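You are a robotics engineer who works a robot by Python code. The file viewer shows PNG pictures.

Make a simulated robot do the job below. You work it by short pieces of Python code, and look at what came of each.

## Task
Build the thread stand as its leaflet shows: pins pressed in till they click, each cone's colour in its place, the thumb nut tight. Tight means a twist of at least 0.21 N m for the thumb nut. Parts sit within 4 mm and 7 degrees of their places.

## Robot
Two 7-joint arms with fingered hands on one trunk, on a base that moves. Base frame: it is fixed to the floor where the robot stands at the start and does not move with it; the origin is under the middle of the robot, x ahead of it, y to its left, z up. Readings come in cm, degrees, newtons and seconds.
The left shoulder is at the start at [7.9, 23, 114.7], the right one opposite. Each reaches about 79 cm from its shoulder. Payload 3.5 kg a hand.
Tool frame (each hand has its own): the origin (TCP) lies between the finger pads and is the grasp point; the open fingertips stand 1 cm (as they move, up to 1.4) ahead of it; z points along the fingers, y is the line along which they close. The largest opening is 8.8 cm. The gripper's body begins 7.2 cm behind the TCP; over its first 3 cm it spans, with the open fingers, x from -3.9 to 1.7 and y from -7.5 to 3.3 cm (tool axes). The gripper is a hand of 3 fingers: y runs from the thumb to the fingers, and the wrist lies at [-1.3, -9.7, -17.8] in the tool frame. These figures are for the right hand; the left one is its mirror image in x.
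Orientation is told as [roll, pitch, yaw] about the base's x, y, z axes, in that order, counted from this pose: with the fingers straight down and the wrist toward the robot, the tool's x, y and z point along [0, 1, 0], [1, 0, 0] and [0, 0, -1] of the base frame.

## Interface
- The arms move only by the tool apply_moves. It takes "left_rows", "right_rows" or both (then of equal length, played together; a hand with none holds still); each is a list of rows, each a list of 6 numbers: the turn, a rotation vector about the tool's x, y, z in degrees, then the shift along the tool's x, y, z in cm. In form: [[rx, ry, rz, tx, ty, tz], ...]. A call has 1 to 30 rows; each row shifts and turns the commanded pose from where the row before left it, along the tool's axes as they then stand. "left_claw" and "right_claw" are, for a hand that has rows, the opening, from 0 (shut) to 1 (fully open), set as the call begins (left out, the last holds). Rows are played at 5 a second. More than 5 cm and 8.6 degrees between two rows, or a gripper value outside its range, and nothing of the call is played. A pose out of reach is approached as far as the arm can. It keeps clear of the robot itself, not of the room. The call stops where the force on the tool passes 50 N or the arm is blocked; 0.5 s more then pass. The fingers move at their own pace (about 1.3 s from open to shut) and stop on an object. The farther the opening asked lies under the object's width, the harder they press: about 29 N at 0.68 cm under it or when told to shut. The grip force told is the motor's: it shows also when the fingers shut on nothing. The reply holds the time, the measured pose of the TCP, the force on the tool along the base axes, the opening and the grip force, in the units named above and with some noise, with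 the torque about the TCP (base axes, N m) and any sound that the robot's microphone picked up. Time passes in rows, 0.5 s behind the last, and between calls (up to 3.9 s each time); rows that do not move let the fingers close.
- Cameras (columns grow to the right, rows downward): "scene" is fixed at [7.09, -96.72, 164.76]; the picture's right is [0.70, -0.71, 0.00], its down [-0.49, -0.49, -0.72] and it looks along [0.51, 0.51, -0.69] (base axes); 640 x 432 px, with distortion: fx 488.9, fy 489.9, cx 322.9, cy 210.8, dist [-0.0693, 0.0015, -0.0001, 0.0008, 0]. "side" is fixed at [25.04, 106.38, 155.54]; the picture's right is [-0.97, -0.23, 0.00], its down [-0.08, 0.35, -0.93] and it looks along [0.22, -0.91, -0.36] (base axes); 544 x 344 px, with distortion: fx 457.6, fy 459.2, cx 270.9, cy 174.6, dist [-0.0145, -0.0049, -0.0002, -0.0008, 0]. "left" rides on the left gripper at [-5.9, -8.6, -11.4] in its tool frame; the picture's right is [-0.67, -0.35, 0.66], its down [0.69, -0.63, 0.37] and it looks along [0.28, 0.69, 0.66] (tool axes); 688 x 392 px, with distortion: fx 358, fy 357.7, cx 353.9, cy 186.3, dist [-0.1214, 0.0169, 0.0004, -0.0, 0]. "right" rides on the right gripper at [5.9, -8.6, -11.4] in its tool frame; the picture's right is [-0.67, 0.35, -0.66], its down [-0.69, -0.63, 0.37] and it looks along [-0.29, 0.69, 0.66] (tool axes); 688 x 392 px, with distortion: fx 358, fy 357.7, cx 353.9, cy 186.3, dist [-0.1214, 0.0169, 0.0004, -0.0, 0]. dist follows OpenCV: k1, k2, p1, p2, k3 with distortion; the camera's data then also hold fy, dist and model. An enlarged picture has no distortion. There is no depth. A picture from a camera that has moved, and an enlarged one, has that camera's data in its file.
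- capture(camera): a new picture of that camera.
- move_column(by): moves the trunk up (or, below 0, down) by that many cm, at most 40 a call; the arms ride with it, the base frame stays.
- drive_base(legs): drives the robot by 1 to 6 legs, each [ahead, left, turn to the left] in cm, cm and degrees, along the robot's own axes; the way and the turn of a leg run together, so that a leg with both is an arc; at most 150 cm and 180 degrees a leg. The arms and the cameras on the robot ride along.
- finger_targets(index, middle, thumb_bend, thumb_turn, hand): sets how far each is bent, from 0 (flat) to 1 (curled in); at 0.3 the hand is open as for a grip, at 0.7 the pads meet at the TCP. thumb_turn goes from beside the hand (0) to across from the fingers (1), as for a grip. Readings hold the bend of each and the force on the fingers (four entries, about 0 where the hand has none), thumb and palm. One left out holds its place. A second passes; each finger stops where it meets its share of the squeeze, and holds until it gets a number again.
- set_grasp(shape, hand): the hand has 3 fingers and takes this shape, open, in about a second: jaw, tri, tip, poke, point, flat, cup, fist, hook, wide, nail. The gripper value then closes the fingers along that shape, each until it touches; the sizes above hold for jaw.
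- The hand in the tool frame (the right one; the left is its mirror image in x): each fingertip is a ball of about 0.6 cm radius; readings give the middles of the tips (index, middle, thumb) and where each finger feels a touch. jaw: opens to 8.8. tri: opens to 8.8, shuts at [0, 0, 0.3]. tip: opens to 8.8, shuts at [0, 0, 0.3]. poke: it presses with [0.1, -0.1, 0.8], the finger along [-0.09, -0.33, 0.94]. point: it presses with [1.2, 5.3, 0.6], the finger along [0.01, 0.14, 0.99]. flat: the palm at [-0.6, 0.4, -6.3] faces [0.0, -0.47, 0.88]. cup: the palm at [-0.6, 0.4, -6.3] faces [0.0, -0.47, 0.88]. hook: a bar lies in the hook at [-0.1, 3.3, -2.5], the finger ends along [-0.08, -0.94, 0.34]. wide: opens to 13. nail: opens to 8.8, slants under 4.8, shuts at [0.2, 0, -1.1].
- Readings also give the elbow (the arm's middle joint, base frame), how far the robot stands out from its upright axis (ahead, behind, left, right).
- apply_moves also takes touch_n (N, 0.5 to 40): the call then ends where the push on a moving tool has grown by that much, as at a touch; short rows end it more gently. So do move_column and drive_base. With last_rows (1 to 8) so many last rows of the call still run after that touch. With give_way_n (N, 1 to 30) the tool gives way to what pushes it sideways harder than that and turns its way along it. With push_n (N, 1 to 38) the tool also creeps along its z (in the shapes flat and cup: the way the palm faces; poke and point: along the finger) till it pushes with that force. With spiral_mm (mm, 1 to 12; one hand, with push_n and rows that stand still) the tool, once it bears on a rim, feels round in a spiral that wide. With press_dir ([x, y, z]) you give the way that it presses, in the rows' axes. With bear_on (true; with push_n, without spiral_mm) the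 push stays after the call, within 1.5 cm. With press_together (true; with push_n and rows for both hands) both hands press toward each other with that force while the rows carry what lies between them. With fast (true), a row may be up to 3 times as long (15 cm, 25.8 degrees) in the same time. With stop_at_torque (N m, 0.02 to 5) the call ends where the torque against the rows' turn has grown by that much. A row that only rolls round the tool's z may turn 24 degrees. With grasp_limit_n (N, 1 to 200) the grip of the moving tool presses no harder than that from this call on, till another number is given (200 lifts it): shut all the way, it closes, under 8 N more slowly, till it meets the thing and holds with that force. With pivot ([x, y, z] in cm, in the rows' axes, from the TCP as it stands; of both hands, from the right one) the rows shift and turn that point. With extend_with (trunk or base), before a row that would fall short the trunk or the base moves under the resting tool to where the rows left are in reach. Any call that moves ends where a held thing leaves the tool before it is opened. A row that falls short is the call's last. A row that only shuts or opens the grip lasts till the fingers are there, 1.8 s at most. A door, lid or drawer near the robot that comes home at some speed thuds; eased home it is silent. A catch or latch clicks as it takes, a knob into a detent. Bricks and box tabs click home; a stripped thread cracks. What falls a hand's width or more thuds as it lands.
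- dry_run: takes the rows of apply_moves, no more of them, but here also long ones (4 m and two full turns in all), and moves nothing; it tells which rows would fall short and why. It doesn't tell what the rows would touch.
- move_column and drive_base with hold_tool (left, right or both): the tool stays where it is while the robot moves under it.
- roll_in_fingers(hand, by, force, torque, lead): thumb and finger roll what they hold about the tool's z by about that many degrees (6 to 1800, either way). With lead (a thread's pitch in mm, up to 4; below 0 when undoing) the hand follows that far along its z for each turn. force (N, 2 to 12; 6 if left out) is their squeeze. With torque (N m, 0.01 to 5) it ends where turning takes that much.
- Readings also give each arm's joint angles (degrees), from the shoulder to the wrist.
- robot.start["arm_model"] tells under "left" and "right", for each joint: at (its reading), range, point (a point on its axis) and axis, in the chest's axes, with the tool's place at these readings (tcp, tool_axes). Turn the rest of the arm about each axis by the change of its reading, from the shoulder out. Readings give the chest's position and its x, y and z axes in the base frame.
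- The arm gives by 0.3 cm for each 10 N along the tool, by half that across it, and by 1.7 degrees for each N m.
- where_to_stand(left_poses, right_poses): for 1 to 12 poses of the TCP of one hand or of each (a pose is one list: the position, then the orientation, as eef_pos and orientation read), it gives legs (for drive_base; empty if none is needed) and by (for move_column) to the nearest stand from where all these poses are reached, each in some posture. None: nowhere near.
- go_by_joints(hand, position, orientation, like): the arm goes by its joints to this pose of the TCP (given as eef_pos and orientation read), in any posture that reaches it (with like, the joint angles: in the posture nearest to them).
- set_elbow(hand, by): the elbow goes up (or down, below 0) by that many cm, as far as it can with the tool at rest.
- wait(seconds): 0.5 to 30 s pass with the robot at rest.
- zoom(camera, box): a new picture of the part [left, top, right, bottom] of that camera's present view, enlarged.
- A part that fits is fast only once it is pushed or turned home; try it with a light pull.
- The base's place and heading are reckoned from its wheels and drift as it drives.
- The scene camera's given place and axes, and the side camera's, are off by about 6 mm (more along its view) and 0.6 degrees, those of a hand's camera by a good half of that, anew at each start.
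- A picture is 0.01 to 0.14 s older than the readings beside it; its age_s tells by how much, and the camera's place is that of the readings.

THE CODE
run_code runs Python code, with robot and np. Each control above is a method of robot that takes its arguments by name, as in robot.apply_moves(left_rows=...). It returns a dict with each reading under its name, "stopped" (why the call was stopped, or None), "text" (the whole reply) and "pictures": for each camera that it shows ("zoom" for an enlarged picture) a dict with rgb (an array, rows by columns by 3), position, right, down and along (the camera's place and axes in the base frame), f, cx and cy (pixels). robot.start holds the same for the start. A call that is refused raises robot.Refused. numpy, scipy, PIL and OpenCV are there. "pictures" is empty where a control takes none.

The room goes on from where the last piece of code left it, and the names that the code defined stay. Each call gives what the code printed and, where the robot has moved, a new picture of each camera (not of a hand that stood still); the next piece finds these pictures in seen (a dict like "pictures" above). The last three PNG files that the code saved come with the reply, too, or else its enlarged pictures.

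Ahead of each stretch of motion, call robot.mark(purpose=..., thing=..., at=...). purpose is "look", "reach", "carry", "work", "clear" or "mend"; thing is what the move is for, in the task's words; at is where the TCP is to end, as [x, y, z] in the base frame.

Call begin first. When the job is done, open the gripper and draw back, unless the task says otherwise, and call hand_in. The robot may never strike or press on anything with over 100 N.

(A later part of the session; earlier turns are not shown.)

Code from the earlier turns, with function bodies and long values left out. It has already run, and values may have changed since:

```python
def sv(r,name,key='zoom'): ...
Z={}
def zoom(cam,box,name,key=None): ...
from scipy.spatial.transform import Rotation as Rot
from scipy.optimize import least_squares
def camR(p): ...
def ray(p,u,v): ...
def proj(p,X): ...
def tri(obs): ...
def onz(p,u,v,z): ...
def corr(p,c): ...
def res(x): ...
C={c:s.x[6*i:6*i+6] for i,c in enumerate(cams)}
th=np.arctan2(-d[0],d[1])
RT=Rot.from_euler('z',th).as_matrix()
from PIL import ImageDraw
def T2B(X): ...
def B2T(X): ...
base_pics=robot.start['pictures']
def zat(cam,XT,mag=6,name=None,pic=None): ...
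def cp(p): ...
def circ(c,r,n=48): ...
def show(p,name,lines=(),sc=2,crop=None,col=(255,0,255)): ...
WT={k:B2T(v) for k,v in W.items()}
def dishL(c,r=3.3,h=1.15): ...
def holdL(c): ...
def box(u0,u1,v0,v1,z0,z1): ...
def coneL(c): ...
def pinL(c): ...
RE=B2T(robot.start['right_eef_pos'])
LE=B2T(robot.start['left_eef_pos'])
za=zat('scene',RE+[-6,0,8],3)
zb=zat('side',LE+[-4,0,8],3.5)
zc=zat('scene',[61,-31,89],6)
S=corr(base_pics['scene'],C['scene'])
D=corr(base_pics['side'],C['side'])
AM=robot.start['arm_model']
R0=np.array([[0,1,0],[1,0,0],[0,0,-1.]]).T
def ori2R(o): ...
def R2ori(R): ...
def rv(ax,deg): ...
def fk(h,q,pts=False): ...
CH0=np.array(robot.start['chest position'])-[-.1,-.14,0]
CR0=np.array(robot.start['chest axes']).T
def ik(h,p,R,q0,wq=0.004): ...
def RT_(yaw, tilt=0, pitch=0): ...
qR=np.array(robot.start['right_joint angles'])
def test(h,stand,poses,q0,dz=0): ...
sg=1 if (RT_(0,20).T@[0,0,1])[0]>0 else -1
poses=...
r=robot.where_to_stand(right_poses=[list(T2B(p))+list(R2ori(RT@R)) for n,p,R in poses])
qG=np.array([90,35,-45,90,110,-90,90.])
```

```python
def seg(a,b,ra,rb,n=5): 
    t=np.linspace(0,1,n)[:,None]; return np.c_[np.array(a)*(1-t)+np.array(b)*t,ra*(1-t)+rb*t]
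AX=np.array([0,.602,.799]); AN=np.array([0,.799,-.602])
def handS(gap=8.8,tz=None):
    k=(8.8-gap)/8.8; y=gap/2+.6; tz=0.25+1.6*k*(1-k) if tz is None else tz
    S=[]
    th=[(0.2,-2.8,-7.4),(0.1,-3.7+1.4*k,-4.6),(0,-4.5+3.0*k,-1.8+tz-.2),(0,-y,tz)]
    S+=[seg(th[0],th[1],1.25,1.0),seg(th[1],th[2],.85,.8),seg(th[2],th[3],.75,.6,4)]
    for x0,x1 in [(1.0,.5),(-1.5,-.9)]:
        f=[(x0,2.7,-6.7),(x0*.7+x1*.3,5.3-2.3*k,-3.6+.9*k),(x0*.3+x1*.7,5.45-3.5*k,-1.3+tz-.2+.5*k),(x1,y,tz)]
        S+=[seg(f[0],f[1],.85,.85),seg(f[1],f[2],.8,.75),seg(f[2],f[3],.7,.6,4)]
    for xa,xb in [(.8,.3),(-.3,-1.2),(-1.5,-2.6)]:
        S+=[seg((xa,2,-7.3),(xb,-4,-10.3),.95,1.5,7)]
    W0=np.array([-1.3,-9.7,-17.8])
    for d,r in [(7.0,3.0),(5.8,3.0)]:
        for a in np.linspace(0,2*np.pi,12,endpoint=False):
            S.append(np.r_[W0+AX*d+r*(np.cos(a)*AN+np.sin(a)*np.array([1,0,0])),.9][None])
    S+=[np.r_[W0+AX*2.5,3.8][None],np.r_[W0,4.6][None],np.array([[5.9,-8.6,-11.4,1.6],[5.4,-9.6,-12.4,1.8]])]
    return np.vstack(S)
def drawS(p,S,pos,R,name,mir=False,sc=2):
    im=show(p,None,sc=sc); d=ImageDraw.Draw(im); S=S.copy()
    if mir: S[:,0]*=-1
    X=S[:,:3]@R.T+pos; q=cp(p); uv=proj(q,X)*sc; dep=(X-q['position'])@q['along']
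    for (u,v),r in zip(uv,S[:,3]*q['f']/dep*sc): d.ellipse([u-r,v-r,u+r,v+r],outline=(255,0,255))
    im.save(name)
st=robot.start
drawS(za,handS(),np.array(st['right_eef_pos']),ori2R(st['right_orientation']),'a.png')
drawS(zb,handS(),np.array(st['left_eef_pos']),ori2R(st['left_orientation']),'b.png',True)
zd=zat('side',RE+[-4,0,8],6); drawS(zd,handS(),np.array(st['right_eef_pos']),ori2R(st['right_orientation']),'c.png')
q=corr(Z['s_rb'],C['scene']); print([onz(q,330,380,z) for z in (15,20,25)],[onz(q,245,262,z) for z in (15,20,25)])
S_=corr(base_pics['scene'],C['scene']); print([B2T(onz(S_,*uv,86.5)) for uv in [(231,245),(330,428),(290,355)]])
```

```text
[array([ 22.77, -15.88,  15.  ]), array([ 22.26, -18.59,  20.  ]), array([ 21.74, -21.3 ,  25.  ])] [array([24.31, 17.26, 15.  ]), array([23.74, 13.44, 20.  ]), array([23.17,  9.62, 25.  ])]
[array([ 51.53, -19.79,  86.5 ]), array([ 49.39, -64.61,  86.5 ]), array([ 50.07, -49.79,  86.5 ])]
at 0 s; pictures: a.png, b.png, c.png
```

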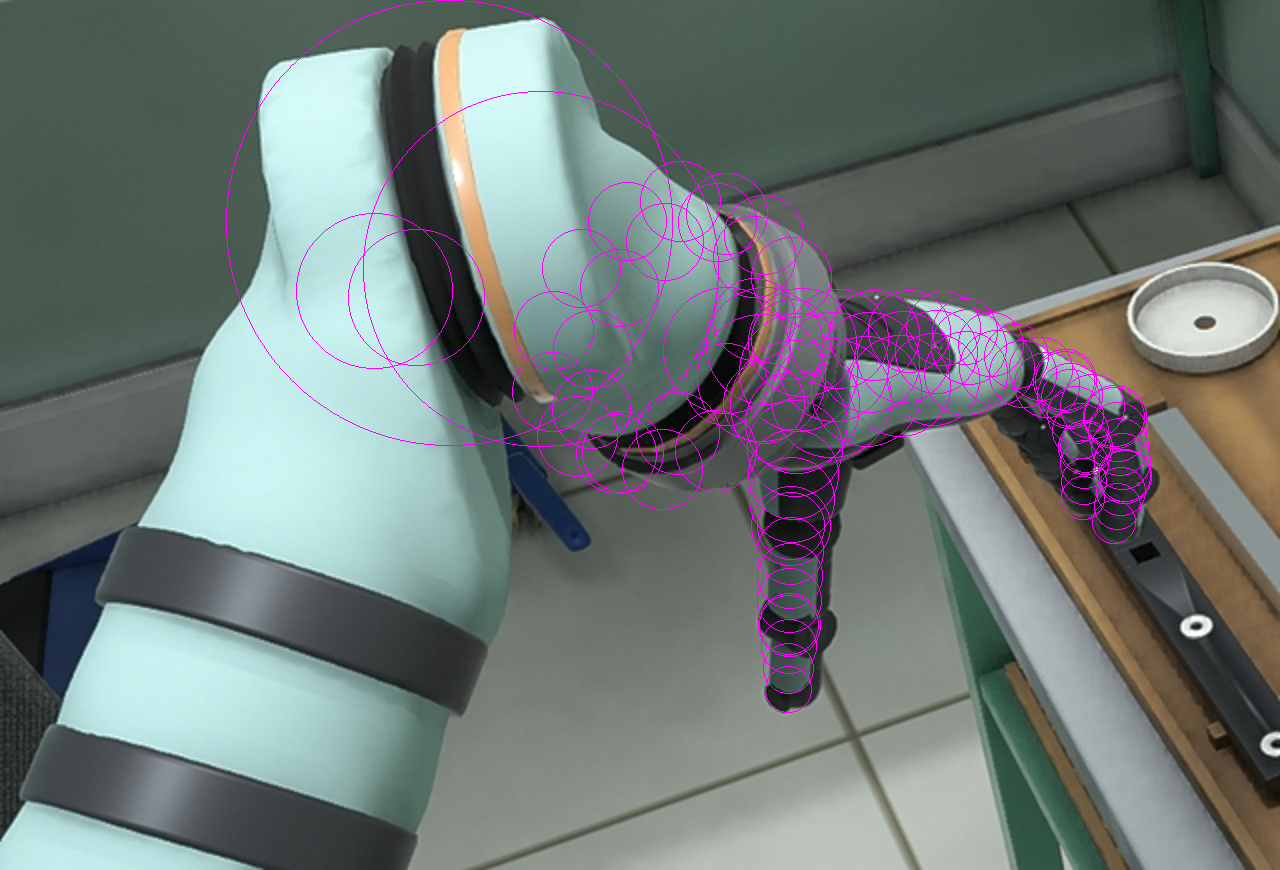

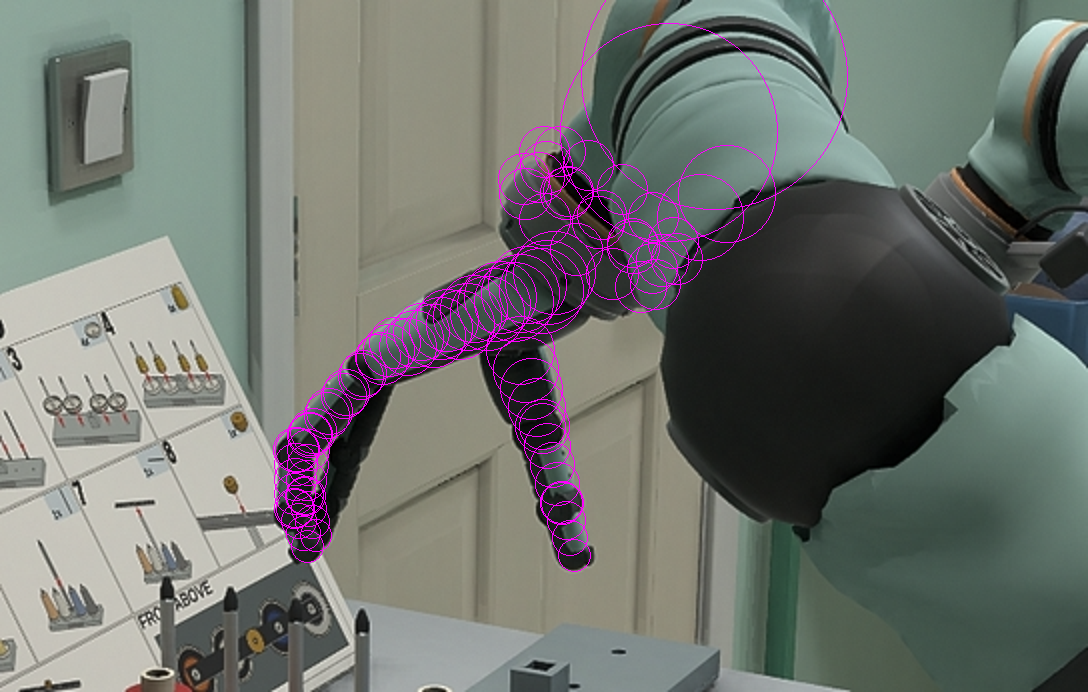

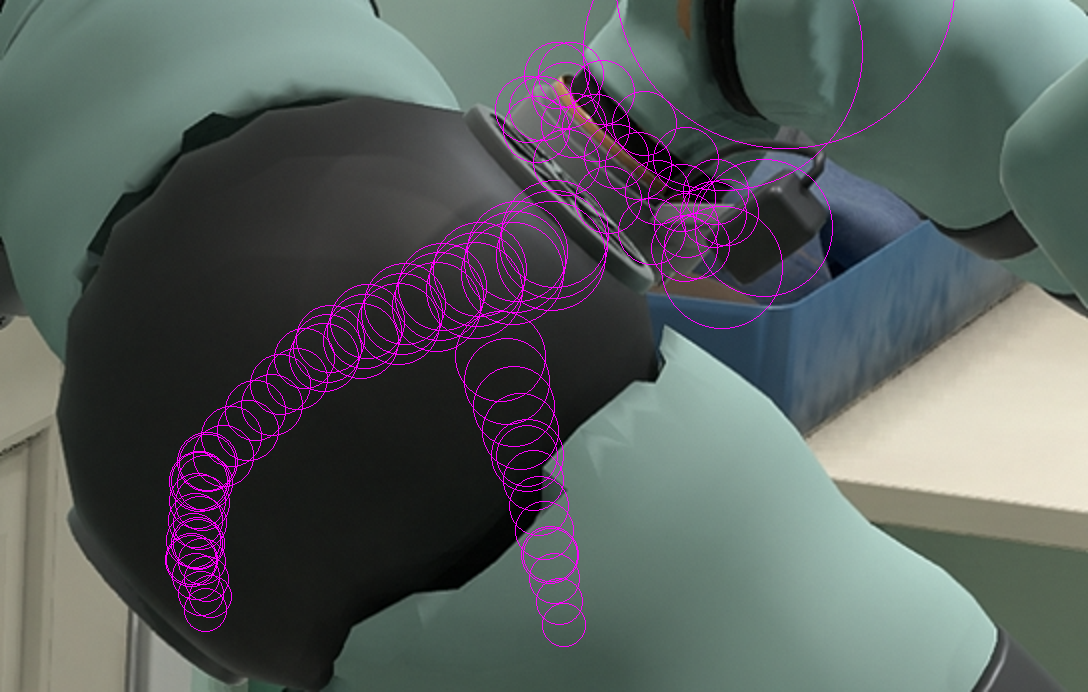

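```python
def handS(gap=8.8,tz=None):
    k=(8.8-gap)/8.8; y=gap/2+.6; tz=0.25+1.2*k*(1-k) if tz is None else tz
    S=[]
    th=[(0.1,-2.6,-7.4),(0.05,-3.6+1.4*k,-4.6),(0,-4.4+3.0*k,-1.8+tz-.2),(0,-y,tz)]
    S+=[seg(th[0],th[1],1.25,1.05),seg(th[1],th[2],.9,.85),seg(th[2],th[3],.8,.6,4)]
    for x0,x1,dy in [(1.1,.5,-.8),(-1.5,-.9,0)]:
        f=[(x0,2.7+dy,-6.6),(x0*.7+x1*.3,5.3-2.0*k+dy*.8,-3.6+.9*k),(x0*.3+x1*.7,5.45-3.4*k+dy*.3,-1.3+tz-.2+.4*k),(x1,y,tz)]
        S+=[seg(f[0],f[1],.85,.85),seg(f[1],f[2],.8,.8),seg(f[2],f[3],.75,.6,4)]
    for xa,xb in [(.8,.2),(-.3,-1.2),(-1.5,-2.4)]:
        S+=[seg((xa,1.8,-7.3),(xb,-4,-9.9),.92,1.5,7)]
    W0=np.array([-1.3,-9.7,-17.8])
    for d,r in [(7.9,2.6),(6.6,2.8)]:
        for a in np.linspace(0,2*np.pi,14,endpoint=False):
            S.append(np.r_[W0+AX*d+r*(np.cos(a)*AN+np.sin(a)*np.array([1,0,0])),.8][None])
    S+=[np.r_[W0+AX*3,3.8][None],np.r_[W0,4.7][None],np.array([[5.9,-8.8,-11.7,1.5],[5.6,-9.8,-12.7,1.5]])]
    return np.vstack(S)
def sd_fr(X,c,z0,z1,r0,r1):
    rr=np.hypot(X[:,0]-c[0],X[:,1]-c[1]); t=np.clip((X[:,2]-z0)/(z1-z0),0,1); dr=rr-(r0+(r1-r0)*t); dz=np.maximum(z0-X[:,2],X[:,2]-z1)
    return np.where((dr>0)|(dz>0),np.hypot(np.maximum(dr,0),np.maximum(dz,0)),np.maximum(dr,dz))
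def sd_box(X,lo,hi):
    d=np.maximum(np.array(lo)-X,X-np.array(hi)); return np.linalg.norm(np.maximum(d,0),axis=1)+np.minimum(d.max(1),0)
def kind(n): return 'pin' if n.startswith('pin') else 'dish' if n.startswith('dish') else 'hold' if n[0]=='h' else 'nut' if n=='nut' else 'cone'
def sd_part(X,n,c):   # c: u,v,bottom z
    k=kind(n); z=c[2]
    if k=='pin': return sd_fr(X,c,z,z+14.9,.4,.4)
    if k=='dish': return sd_fr(X,c,z,z+1.1,3.3,3.3)
    if k=='hold': return sd_fr(X,c,z,z+3.2,1.7,1.3)
    if k=='nut': return sd_fr(X,c,z,z+1.2,1.35,1.35)
    return np.minimum(sd_fr(X,c,z,z+10.3,2.85,1.87),sd_fr(X,c,z,z+11.3,.87,.87))
PARTS={k:np.array([WT[k][0],WT[k][1],87.2]) for k in ['pin0','pin1','pin2','pin3','blue','red','white','orange','black','green','nut','h0','h1','h2','h3','dishA','dishB','dishC','dishD']}
BOX={'block':([67.9,-34,87],[84,-30.8,89.2]),'plate':([64.7,-72,86.5],[75.5,-40,88.5]),'socket':([68.85,-57.1,88.5],[71.4,-54.55,91.5]),'mast':([60.85,-34,88.1],[62.05,-2.2,89.3]),'bar':([56.3,-24.5,87.9],[58.3,2.6,88.75]),
 'rimL':([54,6.2,87],[85,7.2,87.8]),'rimF':([84,-36.5,87],[85,7.2,87.8]),'rimN':([54,-36.5,87],[55,7.2,87.8])}
def clear(X,r,parts,skip=(),boxes=None):
    o={n:(sd_part(X,n,c)-r).min() for n,c in parts.items() if n not in skip}
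    for n,(lo,hi) in (boxes or BOX).items():
        if n not in skip: o[n]=(sd_box(X,lo,hi)-r).min()
    nrm=np.array([-26.3,0,15.8]); nrm/=np.linalg.norm(nrm); dl=(X-[85.7,0,86.5])@nrm
    o['leaf']=(np.hypot(np.maximum(dl,0),np.hypot(np.maximum(X[:,1]+22.5,0),np.maximum(X[:,2]-113,0)))-r).min()
    n=min(o,key=o.get); return o[n],n
def hclear(p,R,gap,parts,skip=(),lift=(0,),boxes=None):
    S=handS(gap); X=S[:,:3]@R.T+p
    X=np.vstack([X+[0,0,l] for l in lift]); return clear(X,np.tile(S[:,3],len(lift)),parts,skip,boxes)
def scan(n,zg,tilt,gap,parts,skip,c=None,yaws=range(-60,71,10)):
    c=parts[n] if c is None else c
    print(n,' '.join('%d:%.1f%s'%((y,)+(lambda a:(a[0],a[1][:5]))(hclear(np.array([c[0],c[1],zg]),RT_(y,tilt),gap,parts,skip,(0,1,2,4,6,9)))) for y in yaws))
Pn=dict(PARTS)
for i in range(4):
    scan('pin%d'%i,99.6,0,2.4,Pn,['pin%d'%i]); del Pn['pin%d'%i]
for i in range(4): Pn['pin%d'%i]=np.r_[WT['b%d'%i][:2],87.1]
for a in 'ABCD': scan('dish'+a,88.5,20,7.8,Pn,['dish'+a])
for a in 'ABCD': del Pn['dish'+a]
for i in range(4): Pn['dish%d'%i]=np.r_[WT['b%d'%i][:2],88.5]
for i in range(4): scan('dish%d'%i,89.8,20,7.6,Pn,['dish%d'%i,'plate','pin%d'%i])
for i in range(4): scan('h%d'%i,89.3,20,4.4,Pn,['h%d'%i])
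for i in range(4): scan('dish%d'%i,90.9,20,4.2,Pn,['plate','pin%d'%i])
for a in ['blue','white','orange','black']: scan(a,95.8,0,5.2,Pn,[a])
scan('nut',88,0,3.8,Pn,['nut','blue','white','orange','black','h0','h1'])
print('own pin',[(t,hclear(np.array([0,0,89.8]),RT_(0,t),6.6,{'pin':np.array([0,-.1,87.1])})[0].round(2)) for t in (15,18,20,22,25,30)])
```

```text
pin0 -60:1.5pin1 -50:1.0pin1 -40:0.4pin1 -30:-0.1pin1 -20:-0.4pin1 -10:-0.4pin1 0:0.0pin1 10:-0.6pin1 20:-0.9pin1 30:-0.4pin1 40:0.2pin1 50:0.8pin1 60:1.4pin1 70:1.9pin1
pin1 -60:1.7pin2 -50:1.1pin2 -40:0.5pin2 -30:0.0pin2 -20:-0.3pin2 -10:-0.3pin2 0:0.0pin2 10:-0.5pin2 20:-0.9pin2 30:-0.5pin2 40:0.2pin2 50:0.8pin2 60:1.3pin2 70:1.8pin2
pin2 -60:1.6pin3 -50:1.0pin3 -40:0.5pin3 -30:-0.0pin3 -20:-0.4pin3 -10:-0.4pin3 0:-0.0pin3 10:-0.5pin3 20:-0.9pin3 30:-0.5pin3 40:0.2pin3 50:0.8pin3 60:1.3pin3 70:1.8pin3
pin3 -60:2.1red -50:2.2red -40:2.3red -30:2.5red -20:2.7red -10:3.0red 0:3.2red 10:3.5red 20:3.6red 30:3.3red 40:3.0red 50:2.8red 60:2.5red 70:2.3red
dishA -60:-0.3nut -50:0.1nut -40:0.3red -30:0.1red -20:-0.2red -10:-0.4red 0:-0.4blue 10:-0.3blue 20:-0.3blue 30:-0.3black 40:-0.4black 50:0.1black 60:0.2white 70:-0.4white
dishB -60:-0.5white -50:-0.3white -40:0.3white -30:0.7white -20:0.6green -10:0.3green 0:0.1green 10:-0.0green 20:-0.5white 30:-1.4white 40:-1.9white 50:-1.5white 60:-1.4white 70:-0.9white
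dishC -60:-0.2rimL -50:-0.2rimL -40:0.0rimL -30:0.3h3 -20:0.1h3 -10:-0.2h3 0:-0.4h3 10:-0.3h3 20:0.1h3 30:0.3rimL 40:-0.1rimL 50:-0.1rimL 60:-0.6rimL 70:-0.6rimL
dishD -60:0.2rimF -50:-0.1rimF -40:-0.2rimF -30:-0.6rimF -20:-0.6rimF -10:-0.6rimF 0:-0.5rimF 10:-0.4rimF 20:-0.5rimF 30:-0.7green 40:-1.1green 50:-1.2green 60:-1.1green 70:-0.3green
dish0 -60:-0.7dish1 -50:-0.2dish1 -40:0.4dish1 -30:1.1dish1 -20:1.6pin1 -10:1.4pin1 0:1.0pin1 10:0.4pin1 20:-0.6pin1 30:-1.2pin1 40:-1.3pin1 50:-0.6pin1 60:-0.6pin1 70:-0.6pin1
dish1 -60:-1.0socke -50:-0.3socke -40:0.5socke -30:1.3socke -20:1.9socke -10:2.4socke 0:2.9socke 10:1.8pin2 20:0.4pin2 30:-0.8pin2 40:-1.5pin2 50:-2.0pin2 60:-1.5pin2 70:-1.0socke
dish2 -60:-0.7dish3 -50:-0.3dish3 -40:0.3dish3 -30:1.0dish3 -20:1.5pin3 -10:1.4pin3 0:1.0pin3 10:0.5pin3 20:-0.5pin3 30:-1.1pin3 40:-1.4pin3 50:-0.5pin3 60:-0.5pin3 70:-1.0socke
dish3 -60:-0.1dish2 -50:0.6dish2 -40:1.4dish2 -30:2.1dish2 -20:2.9dish2 -10:3.6dish2 0:4.0dish2 10:3.3dish2 20:2.6dish2 30:1.8dish2 40:1.0dish2 50:0.3dish2 60:-0.4dish2 70:-0.6dish2
h0 -60:0.7h1 -50:1.1h1 -40:1.1mast -30:0.9mast -20:0.7mast -10:0.6mast 0:0.5mast 10:0.6mast 20:0.3blue 30:-0.5blue 40:-0.5blue 50:-0.5blue 60:-0.1blue 70:0.0h1
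h1 -60:-1.0h0 -50:-0.6h0 -40:-0.1h0 -30:0.5mast -20:0.3mast -10:0.2mast 0:0.1mast 10:0.2mast 20:-0.2white 30:-0.6white 40:-0.7white 50:-0.4white 60:-0.1white 70:0.0white
h2 -60:-0.2h1 -50:0.2h1 -40:0.7mast -30:0.4mast -20:0.2mast -10:0.1mast 0:0.1mast 10:0.1mast 20:0.3mast 30:0.5mast 40:0.7mast 50:1.0mast 60:0.9white 70:0.1white
h3 -60:2.6rimL -50:2.8rimL -40:3.1rimL -30:3.5rimL -20:3.9rimL -10:4.4rimL 0:4.4rimL 10:3.9rimL 20:3.5rimL 30:3.1rimL 40:2.8rimL 50:2.6rimL 60:2.1green 70:1.3green
dish0 -60:-0.1dish0 -50:-0.1dish0 -40:-0.1dish0 -30:-0.1dish0 -20:-0.1dish0 -10:-0.1dish0 0:-0.1dish0 10:-0.1dish0 20:-0.5pin1 30:-1.2pin1 40:-1.3pin1 50:-0.4pin1 60:-0.6pin1 70:-0.5pin1
dish1 -60:-0.9socke -50:-0.6socke -40:-0.1dish1 -30:-0.1dish1 -20:-0.1dish1 -10:-0.1dish1 0:-0.1dish1 10:-0.1dish1 20:-0.1dish1 30:-0.8pin2 40:-0.7pin2 50:-1.0pin2 60:-0.6pin2 70:-0.1dish1
dish2 -60:-0.1dish2 -50:-0.1dish2 -40:-0.1dish2 -30:-0.1dish2 -20:-0.1dish2 -10:-0.1dish2 0:-0.1dish2 10:-0.1dish2 20:-0.4pin3 30:-1.1pin3 40:-1.4pin3 50:-0.5pin3 60:-0.5pin3 70:-0.6pin3
dish3 -60:-0.1dish3 -50:-0.1dish3 -40:-0.1dish3 -30:-0.1dish3 -20:-0.1dish3 -10:-0.1dish3 0:-0.1dish3 10:-0.1dish3 20:-0.1dish3 30:-0.1dish3 40:-0.1dish3 50:-0.1dish3 60:-0.1dish3 70:-0.1dish3
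blue -60:5.5block -50:5.5block -40:5.4mast -30:5.4mast -20:5.4mast -10:5.4mast 0:5.4mast 10:5.4mast 20:5.4mast 30:5.4mast 40:5.4mast 50:5.5mast 60:5.6mast 70:5.8mast
white -60:2.3orang -50:1.6orang -40:1.0orang -30:0.5orang -20:0.1orang -10:-0.0orang 0:-0.0orang 10:-0.3orang 20:-0.3orang 30:-0.0orang 40:0.6orang 50:1.3orang 60:2.0orang 70:2.7orang
orange -60:-0.9black -50:-0.5black -40:0.1black -30:0.8black -20:1.0white -10:0.8white 0:0.7white 10:0.8white 20:1.1white 30:1.0green 40:0.4green 50:-0.2green 60:-0.6green 70:-0.7green
black -60:0.3red -50:0.9orang -40:1.4orang -30:1.9orang -20:2.5orang -10:3.1orang 0:3.6red 10:3.0red 20:2.5red 30:1.9red 40:1.4red 50:0.9red 60:0.5red 70:0.1orang
nut -60:-1.6block -50:-1.6block -40:-1.5block -30:-1.3block -20:-1.0block -10:-0.6red 0:-0.7red 10:-0.7red 20:-1.1red 30:-1.4red 40:-1.4red 50:-1.0red 60:-1.0block 70:-1.1block
own pin [(15, np.float64(-0.07)), (18, np.float64(0.34)), (20, np.float64(0.62)), (22, np.float64(0.89)), (25, np.float64(1.25)), (30, np.float64(1.69))]
at 0 s; pictures: none, as the robot has not moved
```

```python
def best(n,zg,tilt,gap,parts,skip,c=None,yaws=np.arange(-75,80,2.5),pitch=0,off=(0,0,0)):
    c=parts[n] if c is None else c
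    v=[hclear(np.array([c[0],c[1],zg])-RT_(y,tilt,pitch)@np.array(off),RT_(y,tilt,pitch),gap,parts,skip,(0,1,2,4,6,9)) for y in yaws]; a=np.array([x[0] for x in v])
    pk=[i for i in range(len(a)) if a[i]>=a[max(i-3,0):i+4].max()]
    print(n,'tilt',tilt,' '.join('%.0f:%.2f(%s)'%(yaws[i],a[i],v[i][1]) for i in pk))
Pn=dict(PARTS)
for i in (3,2,1,0):
    scan('pin%d'%i,99.8,0,2.0,Pn,['pin%d'%i]); del Pn['pin%d'%i]
for i in range(4): Pn['pin%d'%i]=np.r_[WT['b%d'%i][:2],87.1]
for t in (0,19):
  for a in 'ABCD': best('dish'+a,88.15,t,7.3,Pn,['dish'+a],off=(-.15,0,0))
for a in 'ABCD': del Pn['dish'+a]
for i in range(4): Pn['dish%d'%i]=np.r_[WT['b%d'%i][:2],88.5]
for i in range(4): best('h%d'%i,89.7,20,3.8,Pn,['h%d'%i],off=(-.15,0,0))
for i in range(4): best('dish%d'%i,91.3,20,3.8,Pn,['plate','pin%d'%i],off=(-.15,0,0))
for pt in (0,8,15,-8): best('nut',88.1,0,3.3,Pn,['nut','blue','white','orange','black','h0','h1'],pitch=pt,off=(-.1,0,0))
# tray rim height
z7=zat('scene',[80,3,88],6); show(z7,'a.png',box(84,85,-20,7.2,87.2,87.8)+box(60,85,6.2,7.2,87.2,87.8)+dishL(WT['dishD']))
z8=zat('left',[72,4,88],2.5); show(z8,'b.png',box(84,85,-20,7.2,87.2,87.8)+box(54,85,6.2,7.2,87.2,87.8)+dishL(WT['dishD']))
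```

```text
pin3 -60:2.2pin2 -50:1.8pin2 -40:1.4pin2 -30:1.1pin2 -20:0.8pin2 -10:0.6pin2 0:0.5pin2 10:0.5pin2 20:0.7pin2 30:1.0pin2 40:1.4pin2 50:1.7pin2 60:2.1pin2 70:2.5pin2
pin2 -60:2.3pin1 -50:1.9pin1 -40:1.5pin1 -30:1.2pin1 -20:0.9pin1 -10:0.7pin1 0:0.6pin1 10:0.6pin1 20:0.8pin1 30:1.1pin1 40:1.4pin1 50:1.8pin1 60:2.1red 70:2.1red
pin1 -60:2.1pin0 -50:1.8pin0 -40:1.4pin0 -30:1.0pin0 -20:0.8pin0 -10:0.6pin0 0:0.5pin0 10:0.6pin0 20:0.8pin0 30:1.1pin0 40:1.4pin0 50:1.8pin0 60:2.2pin0 70:2.6pin0
pin0 -60:2.1blue -50:2.0blue -40:1.8blue -30:1.7blue -20:1.7blue -10:1.6blue 0:1.7blue 10:1.7blue 20:1.9blue 30:2.0blue 40:2.2blue 50:2.4blue 60:2.6blue 70:2.9blue
dishA tilt 0 -75:-0.18(nut) -50:0.41(red) -35:0.38(red) 8:0.41(black) 42:0.80(black)
dishB tilt 0 -45:1.17(green) -20:0.77(green) 15:1.10(green) 42:1.21(h2)
dishC tilt 0 -75:-0.67(rimL) -72:-0.67(rimL) -70:-0.67(rimL) -68:-0.67(rimL) -65:-0.67(rimL) -62:-0.67(rimL) -35:0.24(h3) -20:0.21(h3) 18:0.90(rimL) 55:-0.67(rimL) 58:-0.67(rimL) 60:-0.67(rimL) 62:-0.67(rimL) 65:-0.67(rimL) 68:-0.67(rimL) 70:-0.67(rimL) 72:-0.67(rimL) 75:-0.67(rimL) 78:-0.67(rimL)
dishD tilt 0 -75:0.89(rimL) -38:-0.67(rimF) -35:-0.67(rimF) -32:-0.67(rimF) -30:-0.67(rimF) -28:-0.67(rimF) -25:-0.67(rimF) -22:-0.67(rimF) -20:-0.67(rimF) -18:-0.67(rimF) -15:-0.67(rimF) -12:-0.67(rimF) -10:-0.67(rimF) -8:-0.67(rimF) -5:-0.67(rimF) -2:-0.67(rimF) 0:-0.67(rimF) 2:-0.67(rimF) 5:-0.67(rimF) 8:-0.67(rimF) 10:-0.67(rimF) 12:-0.67(rimF) 15:-0.67(rimF) 18:-0.67(rimF) 20:-0.67(rimF) 22:-0.67(rimF) 25:-0.67(rimF) 28:-0.67(rimF) 30:-0.67(rimF) 32:-0.67(rimF) 35:-0.67(rimF) 38:-0.67(rimF) 68:0.30(green)
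dishA tilt 19 -75:-0.26(nut) -42:0.42(red) -2:-0.25(blue) 28:-0.14(black) 52:0.44(black)
dishB tilt 19 -75:-0.09(white) -30:0.87(green) 15:0.20(white) 52:-1.36(white) 55:-1.36(white) 58:-1.36(white) 78:-0.67(white)
dishC tilt 19 -75:-0.60(rimL) -72:-0.60(rimL) -70:-0.60(rimL) -68:-0.60(rimL) -65:-0.60(rimL) -62:-0.60(rimL) -60:-0.60(rimL) -32:0.37(rimL) -18:0.23(h3) 25:0.43(rimL) 52:-0.44(rimL) 55:-0.44(rimL) 78:-0.89(rimL)
dishD tilt 19 -75:0.86(rimL) -40:-0.44(rimF) -38:-0.44(rimF) -35:-0.44(rimF) 8:-0.70(rimF) 32:-0.89(rimF) 35:-0.89(rimF) 78:0.24(green)
h0 tilt 20 -40:1.51(h1) 15:0.93(mast) 62:0.42(h1)
h1 tilt 20 -75:-0.55(h0) -30:0.85(h0) 78:0.36(white)
h2 tilt 20 -75:0.21(h1) -40:1.11(mast) 55:1.28(mast)
h3 tilt 20 -5:4.59(rimL)
dish0 tilt 20 -75:0.33(dish0) -72:0.33(dish0) -70:0.33(dish0) -68:0.33(dish0) -65:0.33(dish0) -62:0.33(dish0) -60:0.33(dish0) -58:0.33(dish0) -55:0.33(dish0) -52:0.33(dish0) -50:0.33(dish0) -48:0.33(dish0) -45:0.33(dish0) -42:0.33(dish0) -40:0.33(dish0) -38:0.33(dish0) -35:0.33(dish0) -32:0.33(dish0) -30:0.33(dish0) -28:0.33(dish0) -25:0.33(dish0) -22:0.33(dish0) -20:0.33(dish0) -18:0.33(dish0) -15:0.33(dish0) -12:0.33(dish0) -10:0.33(dish0) -8:0.33(dish0) -5:0.33(dish0) -2:0.33(dish0) 0:0.33(dish0) 2:0.33(dish0) 5:0.33(dish0) 8:0.33(dish0) 10:0.33(dish0) 12:0.33(dish0) 55:-0.07(pin1) 78:0.24(pin1)
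dish1 tilt 20 -35:0.33(dish1) -32:0.33(dish1) -30:0.33(dish1) -28:0.33(dish1) -25:0.33(dish1) -22:0.33(dish1) -20:0.33(dish1) -18:0.33(dish1) -15:0.33(dish1) -12:0.33(dish1) -10:0.33(dish1) -8:0.33(dish1) -5:0.33(dish1) -2:0.33(dish1) 0:0.33(dish1) 2:0.33(dish1) 5:0.33(dish1) 8:0.33(dish1) 10:0.33(dish1) 12:0.33(dish1) 15:0.33(dish1) 18:0.33(dish1) 20:0.33(dish1) 22:0.33(dish1) 70:0.33(dish1) 72:0.33(dish1) 75:0.33(dish1) 78:0.33(dish1)
dish2 tilt 20 -75:0.33(dish2) -72:0.33(dish2) -70:0.33(dish2) -68:0.33(dish2) -65:0.33(dish2) -62:0.33(dish2) -60:0.33(dish2) -58:0.33(dish2) -55:0.33(dish2) -52:0.33(dish2) -50:0.33(dish2) -48:0.33(dish2) -45:0.33(dish2) -42:0.33(dish2) -40:0.33(dish2) -38:0.33(dish2) -35:0.33(dish2) -32:0.33(dish2) -30:0.33(dish2) -28:0.33(dish2) -25:0.33(dish2) -22:0.33(dish2) -20:0.33(dish2) -18:0.33(dish2) -15:0.33(dish2) -12:0.33(dish2) -10:0.33(dish2) -8:0.33(dish2) -5:0.33(dish2) -2:0.33(dish2) 0:0.33(dish2) 2:0.33(dish2) 5:0.33(dish2) 8:0.33(dish2) 10:0.33(dish2) 12:0.33(dish2) 55:-0.12(pin3) 78:-0.06(socket)
dish3 tilt 20 -75:0.33(dish3) -72:0.33(dish3) -70:0.33(dish3) -68:0.33(dish3) -65:0.33(dish3) -62:0.33(dish3) -60:0.33(dish3) -58:0.33(dish3) -55:0.33(dish3) -52:0.33(dish3) -50:0.33(dish3) -48:0.33(dish3) -45:0.33(dish3) -42:0.33(dish3) -40:0.33(dish3) -38:0.33(dish3) -35:0.33(dish3) -32:0.33(dish3) -30:0.33(dish3) -28:0.33(dish3) -25:0.33(dish3) -22:0.33(dish3) -20:0.33(dish3) -18:0.33(dish3) -15:0.33(dish3) -12:0.33(dish3) -10:0.33(dish3) -8:0.33(dish3) -5:0.33(dish3) -2:0.33(dish3) 0:0.33(dish3) 2:0.33(dish3) 5:0.33(dish3) 8:0.33(dish3) 10:0.33(dish3) 12:0.33(dish3) 15:0.33(dish3) 18:0.33(dish3) 20:0.33(dish3) 22:0.33(dish3) 25:0.33(dish3) 28:0.33(dish3) 30:0.33(dish3) 32:0.33(dish3) 35:0.33(dish3) 38:0.33(dish3) 40:0.33(dish3) 42:0.33(dish3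) 45:0.33(dish3) 48:0.33(dish3) 50:0.33(dish3) 52:0.33(dish3) 55:0.33(dish3) 58:0.33(dish3) 60:0.33(dish3) 62:0.33(dish3) 65:0.33(dish3) 68:0.33(dish3) 70:0.33(dish3) 72:0.33(dish3) 75:0.33(dish3) 78:0.33(dish3)
nut tilt 0 -75:-1.50(block) -72:-1.50(block) -70:-1.50(block) -68:-1.50(block) -65:-1.50(block) -62:-1.50(block) -60:-1.50(block) -58:-1.50(block) -55:-1.50(block) -35:-1.18(block) -12:-0.51(block) 10:-0.53(red) 55:-0.69(block)
nut tilt 0 -75:-1.69(block) -72:-1.69(block) -70:-1.69(block) -68:-1.69(block) -65:-1.69(block) -62:-1.69(block) -52:-1.65(block) -50:-1.65(block) -48:-1.65(block) -45:-1.65(block) -15:-0.77(block) 12:-0.95(red) 58:-0.63(block)
nut tilt 0 -75:-1.73(block) -72:-1.73(block) -70:-1.73(block) -68:-1.73(block) -65:-1.73(block) -62:-1.73(block) -60:-1.73(block) -58:-1.73(block) -55:-1.73(block) -52:-1.73(block) -50:-1.73(block) -48:-1.73(block) -15:-0.93(block) 12:-1.21(red) 60:-0.57(block)
nut tilt 0 -42:-1.09(block) -8:-0.21(red) 12:-0.18(red) 45:-0.71(block) 58:-0.85(block)
at 0 s; pictures: a.png, b.png
```

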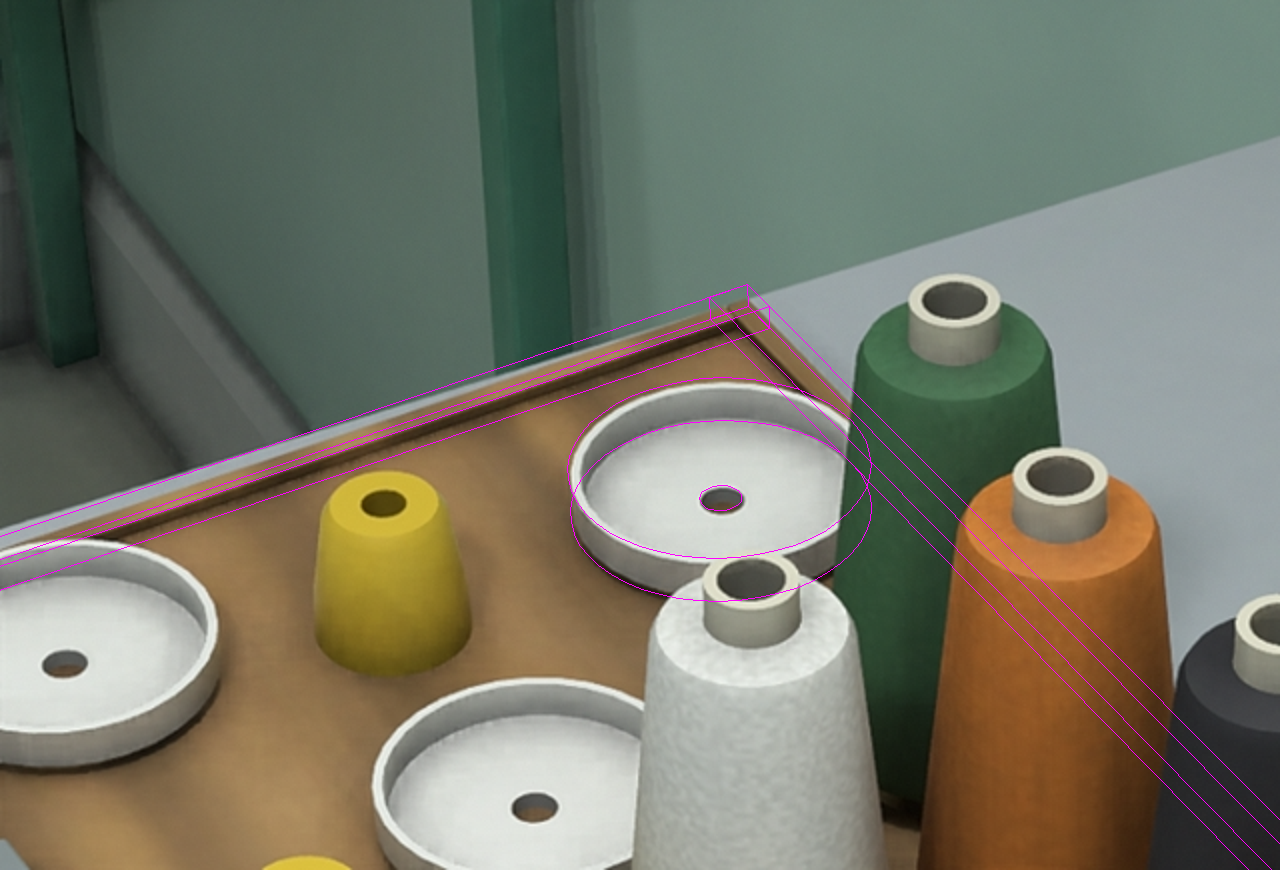

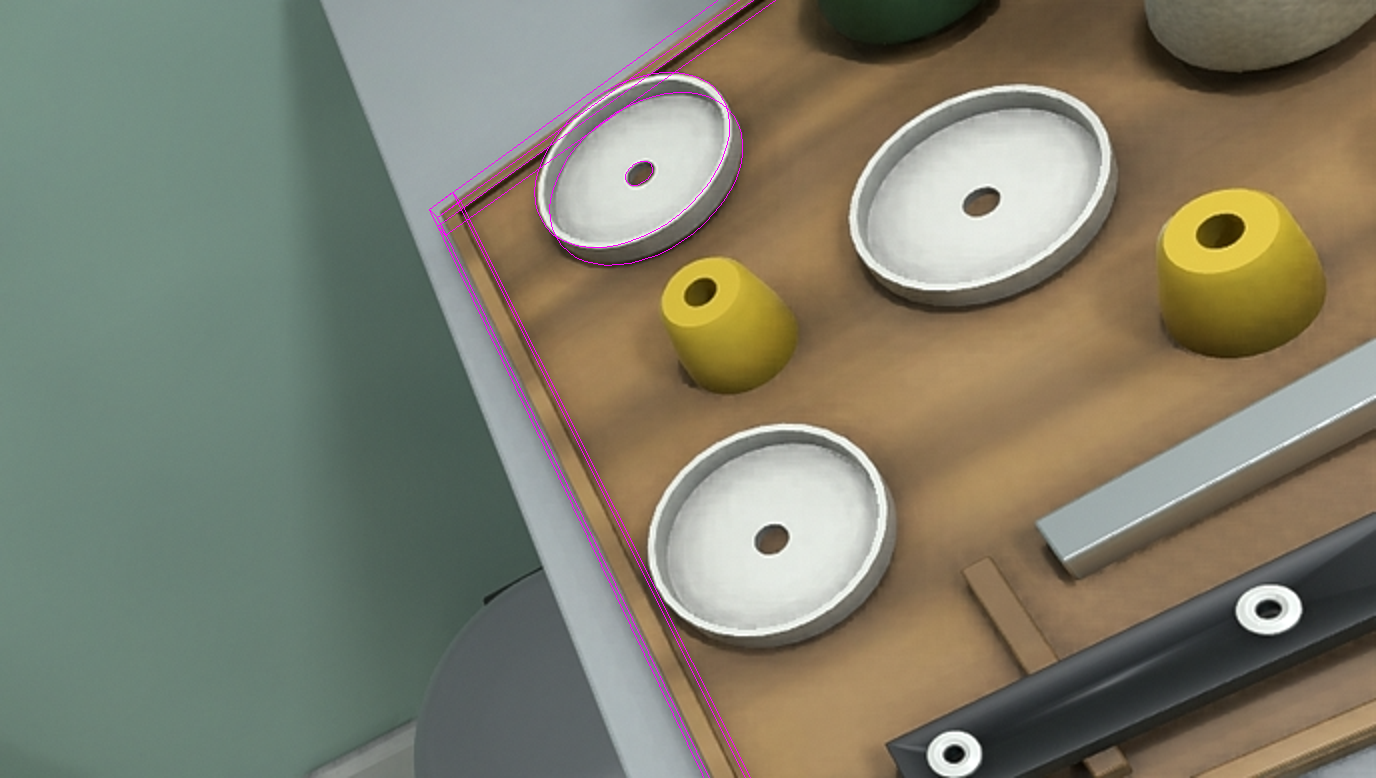

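```python
BOX['rimL']=([54,6.3,87],[84.8,6.9,87.62]); BOX['rimF']=([84.2,-36.5,87],[84.8,6.9,87.62])
poses=[('pin3',[82,-32.4,100],RT_(25)),('b3',[70,-68,101],RT_(0)),('dishD',[80.6,.6,88.2],RT_(-45,19)),('dishC',[66,2.7,88.2],RT_(25,19)),('dishB',[72.3,-6.6,88.2],RT_(-30,19)),
('dishA',[72.4,-22.5,88.2],RT_(-42,19)),('dishA2',[72.4,-22.5,88.2],RT_(52,19)),('d_b0',[70,-43.7,89.5],RT_(-15,19)),('d_b3',[70,-68,89.5],RT_(-5,19)),('h0',[66,-21,89.7],RT_(-40,20)),('h1',[65.7,-16,89.7],RT_(-30,20)),('orange',[79.6,-15,96],RT_(20)),
('mast',[61.5,-19,88.7],RT_(0,28)),('mastP',[70,-55.8,106],RT_(0,-62)),('bar',[57.3,-10.9,88.5],RT_(0)),('barP',[70,-55.8,122],RT_(0)),('nut',[73.6,-28.8,88],RT_(-10))]
for st_,dz in [((17,-12,0),0),((17,-12,0),7),((18,-10,-6),5)]:
    print(st_,dz)
    for o in test('right',st_,poses,qG,dz): print('  ',o[0],o[1].round(),round(o[2],2),round(o[3]),o[4].round())
```

```text
(17, -12, 0) 0
   pin3 [ 77.  53. -42.  79.  95. -85.  37.] 0.0 65 [ 50. -52. 109.]
   b3 [ 35.  77.   6.  76. 102. -94.  23.] 0.0 62 [ 35. -64. 107.]
   dishD [ 98.  -7. -76.  31.  72. -91. 143.] 0.0 16 [ 51. -20. 109.]
   dishC [ 76.  19. -63.  91.  65. -76.  88.] 0.0 42 [ 53. -35. 102.]
   dishB [  78.   20.  -65.   91.   67. -115.  153.] 0.0 19 [ 54. -36. 103.]
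   dishA [  67.   41.  -58.  109.   71. -122.  159.] 0.0 13 [ 50. -48. 102.]
   dishA2 [ 58.  40. -32.  83. 108. -87.  16.] 0.0 56 [ 48. -49.  98.]
   d_b0 [ 33.  76. -25. 113.  74. -68.  84.] 0.0 31 [ 35. -63. 105.]
   d_b3 [ 27.  66.   9.  65. 107. -83.  14.] 0.0 57 [ 34. -62. 101.]
   h0 [  58.   36.  -49.  122.   80. -146.  172.] 0.0 0 [ 48. -47.  97.]
   h1 [  71.   38.  -63.  120.   75. -127.  165.] 0.0 7 [ 52. -46. 102.]
   orange [ 85.  36. -57.  81.  81. -85.  67.] 0.0 59 [ 54. -43. 109.]
   mast [ 45.  49. -42. 132.  60. -88. 110.] 0.0 12 [ 42. -55.  96.]
   mastP [  78.   84.  -63.  117.   72. -123.   67.] 0.0 27 [ 40. -61. 117.]
   bar [  89.   32.  -81.  124.   86. -121.  152.] 0.0 20 [ 55. -40. 109.]
   barP [  89.   87.  -34.   79.  124. -116.   53.] 0.0 40 [ 39. -61. 121.]
   nut [ 69.  53. -59. 106.  71. -99. 106.] 0.0 38 [ 49. -53. 105.]
(17, -12, 0) 7
   pin3 [ 71.  52. -45.  80.  88. -75.  34.] 0.0 64 [ 49. -52. 113.]
   b3 [ 27.  74.   4.  78.  97. -82.  18.] 0.0 66 [ 33. -64. 112.]
   dishD [ 92. -18. -72.  11.  57. -76. 134.] 0.45 5 [ 47. -16. 112.]
   dishC [ 70.  16. -66.  85.  56. -67.  84.] 0.0 39 [ 52. -35. 105.]
   dishB [  70.   16.  -66.   85.   54. -106.  148.] 0.0 24 [ 52. -35. 105.]
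   dishA [  56.   35.  -55.  103.   54. -114.  151.] 0.0 21 [ 48. -47. 103.]
   dishA2 [ 53.  37. -35.  78. 103. -79.   6.] 0.0 60 [ 47. -48. 103.]
   d_b0 [ 31.  72. -32. 109.  62. -58.  83.] 0.0 35 [ 34. -63. 109.]
   d_b3 [ 26.  63.   2.  59. 107. -72.   4.] 0.0 57 [ 34. -62. 106.]
   h0 [  46.   31.  -49.  117.   55. -131.  155.] 0.0 17 [ 44. -46.  98.]
   h1 [  53.   30.  -56.  115.   55. -122.  151.] 0.0 21 [ 47. -45. 100.]
   orange [ 80.  34. -61.  80.  72. -77.  66.] 0.0 57 [ 54. -43. 113.]
   mast [ 37.  46. -46. 125.  46. -77. 103.] 0.0 19 [ 39. -54. 100.]
   mastP [  73.   81.  -69.  117.   63. -119.   73.] 0.0 27 [ 41. -61. 121.]
   bar [  70.   27.  -77.  119.   70. -125.  143.] 0.0 25 [ 52. -41. 106.]
   barP [  67.   89.  -22.   89.  118. -105.   51.] 0.0 46 [ 37. -63. 124.]
   nut [ 63.  49. -62. 101.  60. -91. 104.] 0.0 43 [ 48. -52. 109.]
(18, -10, -6) 5
   pin3 [ 76.  46. -46.  75.  91. -78.  30.] 0.0 69 [ 49. -50. 112.]
   b3 [ 45.  78. -18.  71. 104. -77.  13.] 0.0 60 [ 33. -63. 114.]
   dishD [ 97. -21. -81.  11.  69. -75. 132.] 0.31 2 [ 47. -15. 111.]
   dishC [ 73.  14. -67.  86.  60. -68.  82.] 0.0 37 [ 51. -35. 104.]
   dishB [  74.   14.  -67.   86.   56. -106.  146.] 0.0 26 [ 51. -35. 104.]
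   dishA [  61.   33.  -57.  103.   57. -113.  148.] 0.0 24 [ 47. -46. 102.]
   dishA2 [ 58.  33. -36.  75. 106. -83.   6.] 0.0 56 [ 46. -47. 102.]
   d_b0 [ 40.  69. -37. 106.  68. -60.  78.] 0.0 38 [ 33. -61. 108.]
   d_b3 [ 40.  63.  -9.  52. 110. -74.   1.] 0.0 50 [ 35. -60. 106.]
   h0 [  53.   32.  -53.  117.   61. -130.  156.] 0.0 16 [ 44. -46.  99.]
   h1 [  59.   29.  -59.  115.   59. -121.  150.] 0.0 22 [ 46. -45. 100.]
   orange [ 83.  29. -61.  77.  75. -77.  62.] 0.0 52 [ 53. -42. 112.]
   mast [ 42.  45. -47. 125.  52. -78. 100.] 0.0 19 [ 38. -53.  99.]
   mastP [  78.   76.  -69.  113.   62. -116.   66.] 0.0 31 [ 39. -60. 119.]
   bar [  75.   26.  -78.  120.   73. -123.  141.] 0.0 24 [ 51. -41. 106.]
   barP [  82.   81.  -31.   81.  118. -109.   48.] 0.0 46 [ 37. -61. 123.]
   nut [ 67.  46. -62. 100.  62. -91. 100.] 0.0 44 [ 47. -51. 107.]
at 0 s; pictures: none, as the robot has not moved
```

```python
d=T2B([18.5,-10.5,0])-[-.1,-.14,0]; leg=rv([0,0,1],-np.degrees(th)/2)@d; print(d,leg)
robot.mark(purpose='reach',thing='pin',at=list(T2B([52.6,-55,112])))
r=robot.drive_base(legs=[[float(leg[0]),float(leg[1]),float(np.degrees(th))]]); print(r['text']); last=r
```

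```text
[ 15.27 -14.78   0.  ] [ 17.06 -12.67   0.  ]
clock: 2.1
left_eef_pos: [59.54, -32.84, 119.55]
left_orientation: [0.2, 0.4, -14.3]
left_force: [-0.2, 0.8, -0.1]
left_moment: [0.0, -0.02, -0.01]
left_finger_gap: 8.77
left_finger_force: 0.1
left_shape: jaw
left_bend: [0.3, 0.3, 0.3, 0.97]
left_finger forces: [0.0, 0.0, 0.0, 0.1, 0.1, 0.1]
left_fingertips: [[-0.5, 4.94, 0.24], [0.88, 4.99, 0.29], [-0.01, -4.86, 0.12]]
left_joint angles: [139.8, 36.5, -83.6, 88.3, 128.2, -104.1, 114.6]
left_elbow: [51.0, -0.1, 135.11]
right_eef_pos: [37.49, -66.86, 111.93]
right_orientation: [0.2, 0.3, -14.4]
right_force: [0.5, 0.2, -0.6]
right_moment: [-0.02, -0.04, 0.01]
right_finger_gap: 8.75
right_finger_force: 0.1
right_shape: jaw
right_bend: [0.3, 0.3, 0.3, 0.97]
right_finger forces: [0.0, 0.0, 0.1, 0.0, 0.0, 0.0]
right_fingertips: [[0.52, 4.98, 0.2], [-0.86, 5.05, 0.31], [0.01, -5.02, 0.12]]
right_joint angles: [-33.7, 85.9, 79.3, 120.8, 130.6, -105.1, 55.3]
right_elbow: [3.52, -67.45, 114.44]
trunk travel left (down, up): [-20.0, 25.5]
robot x, y, heading: [15.56, -14.58, -14.3]
stands out: [53.4, 26.3, 30.1, 60.8]
chest position: [18.0, -16.07, 112.22]
chest axes: [[0.9539, -0.2442, -0.1748], [0.2486, 0.9686, 0.0033], [0.1685, -0.0466, 0.9846]]
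at 2 s; pictures: scene, right, left, side
```

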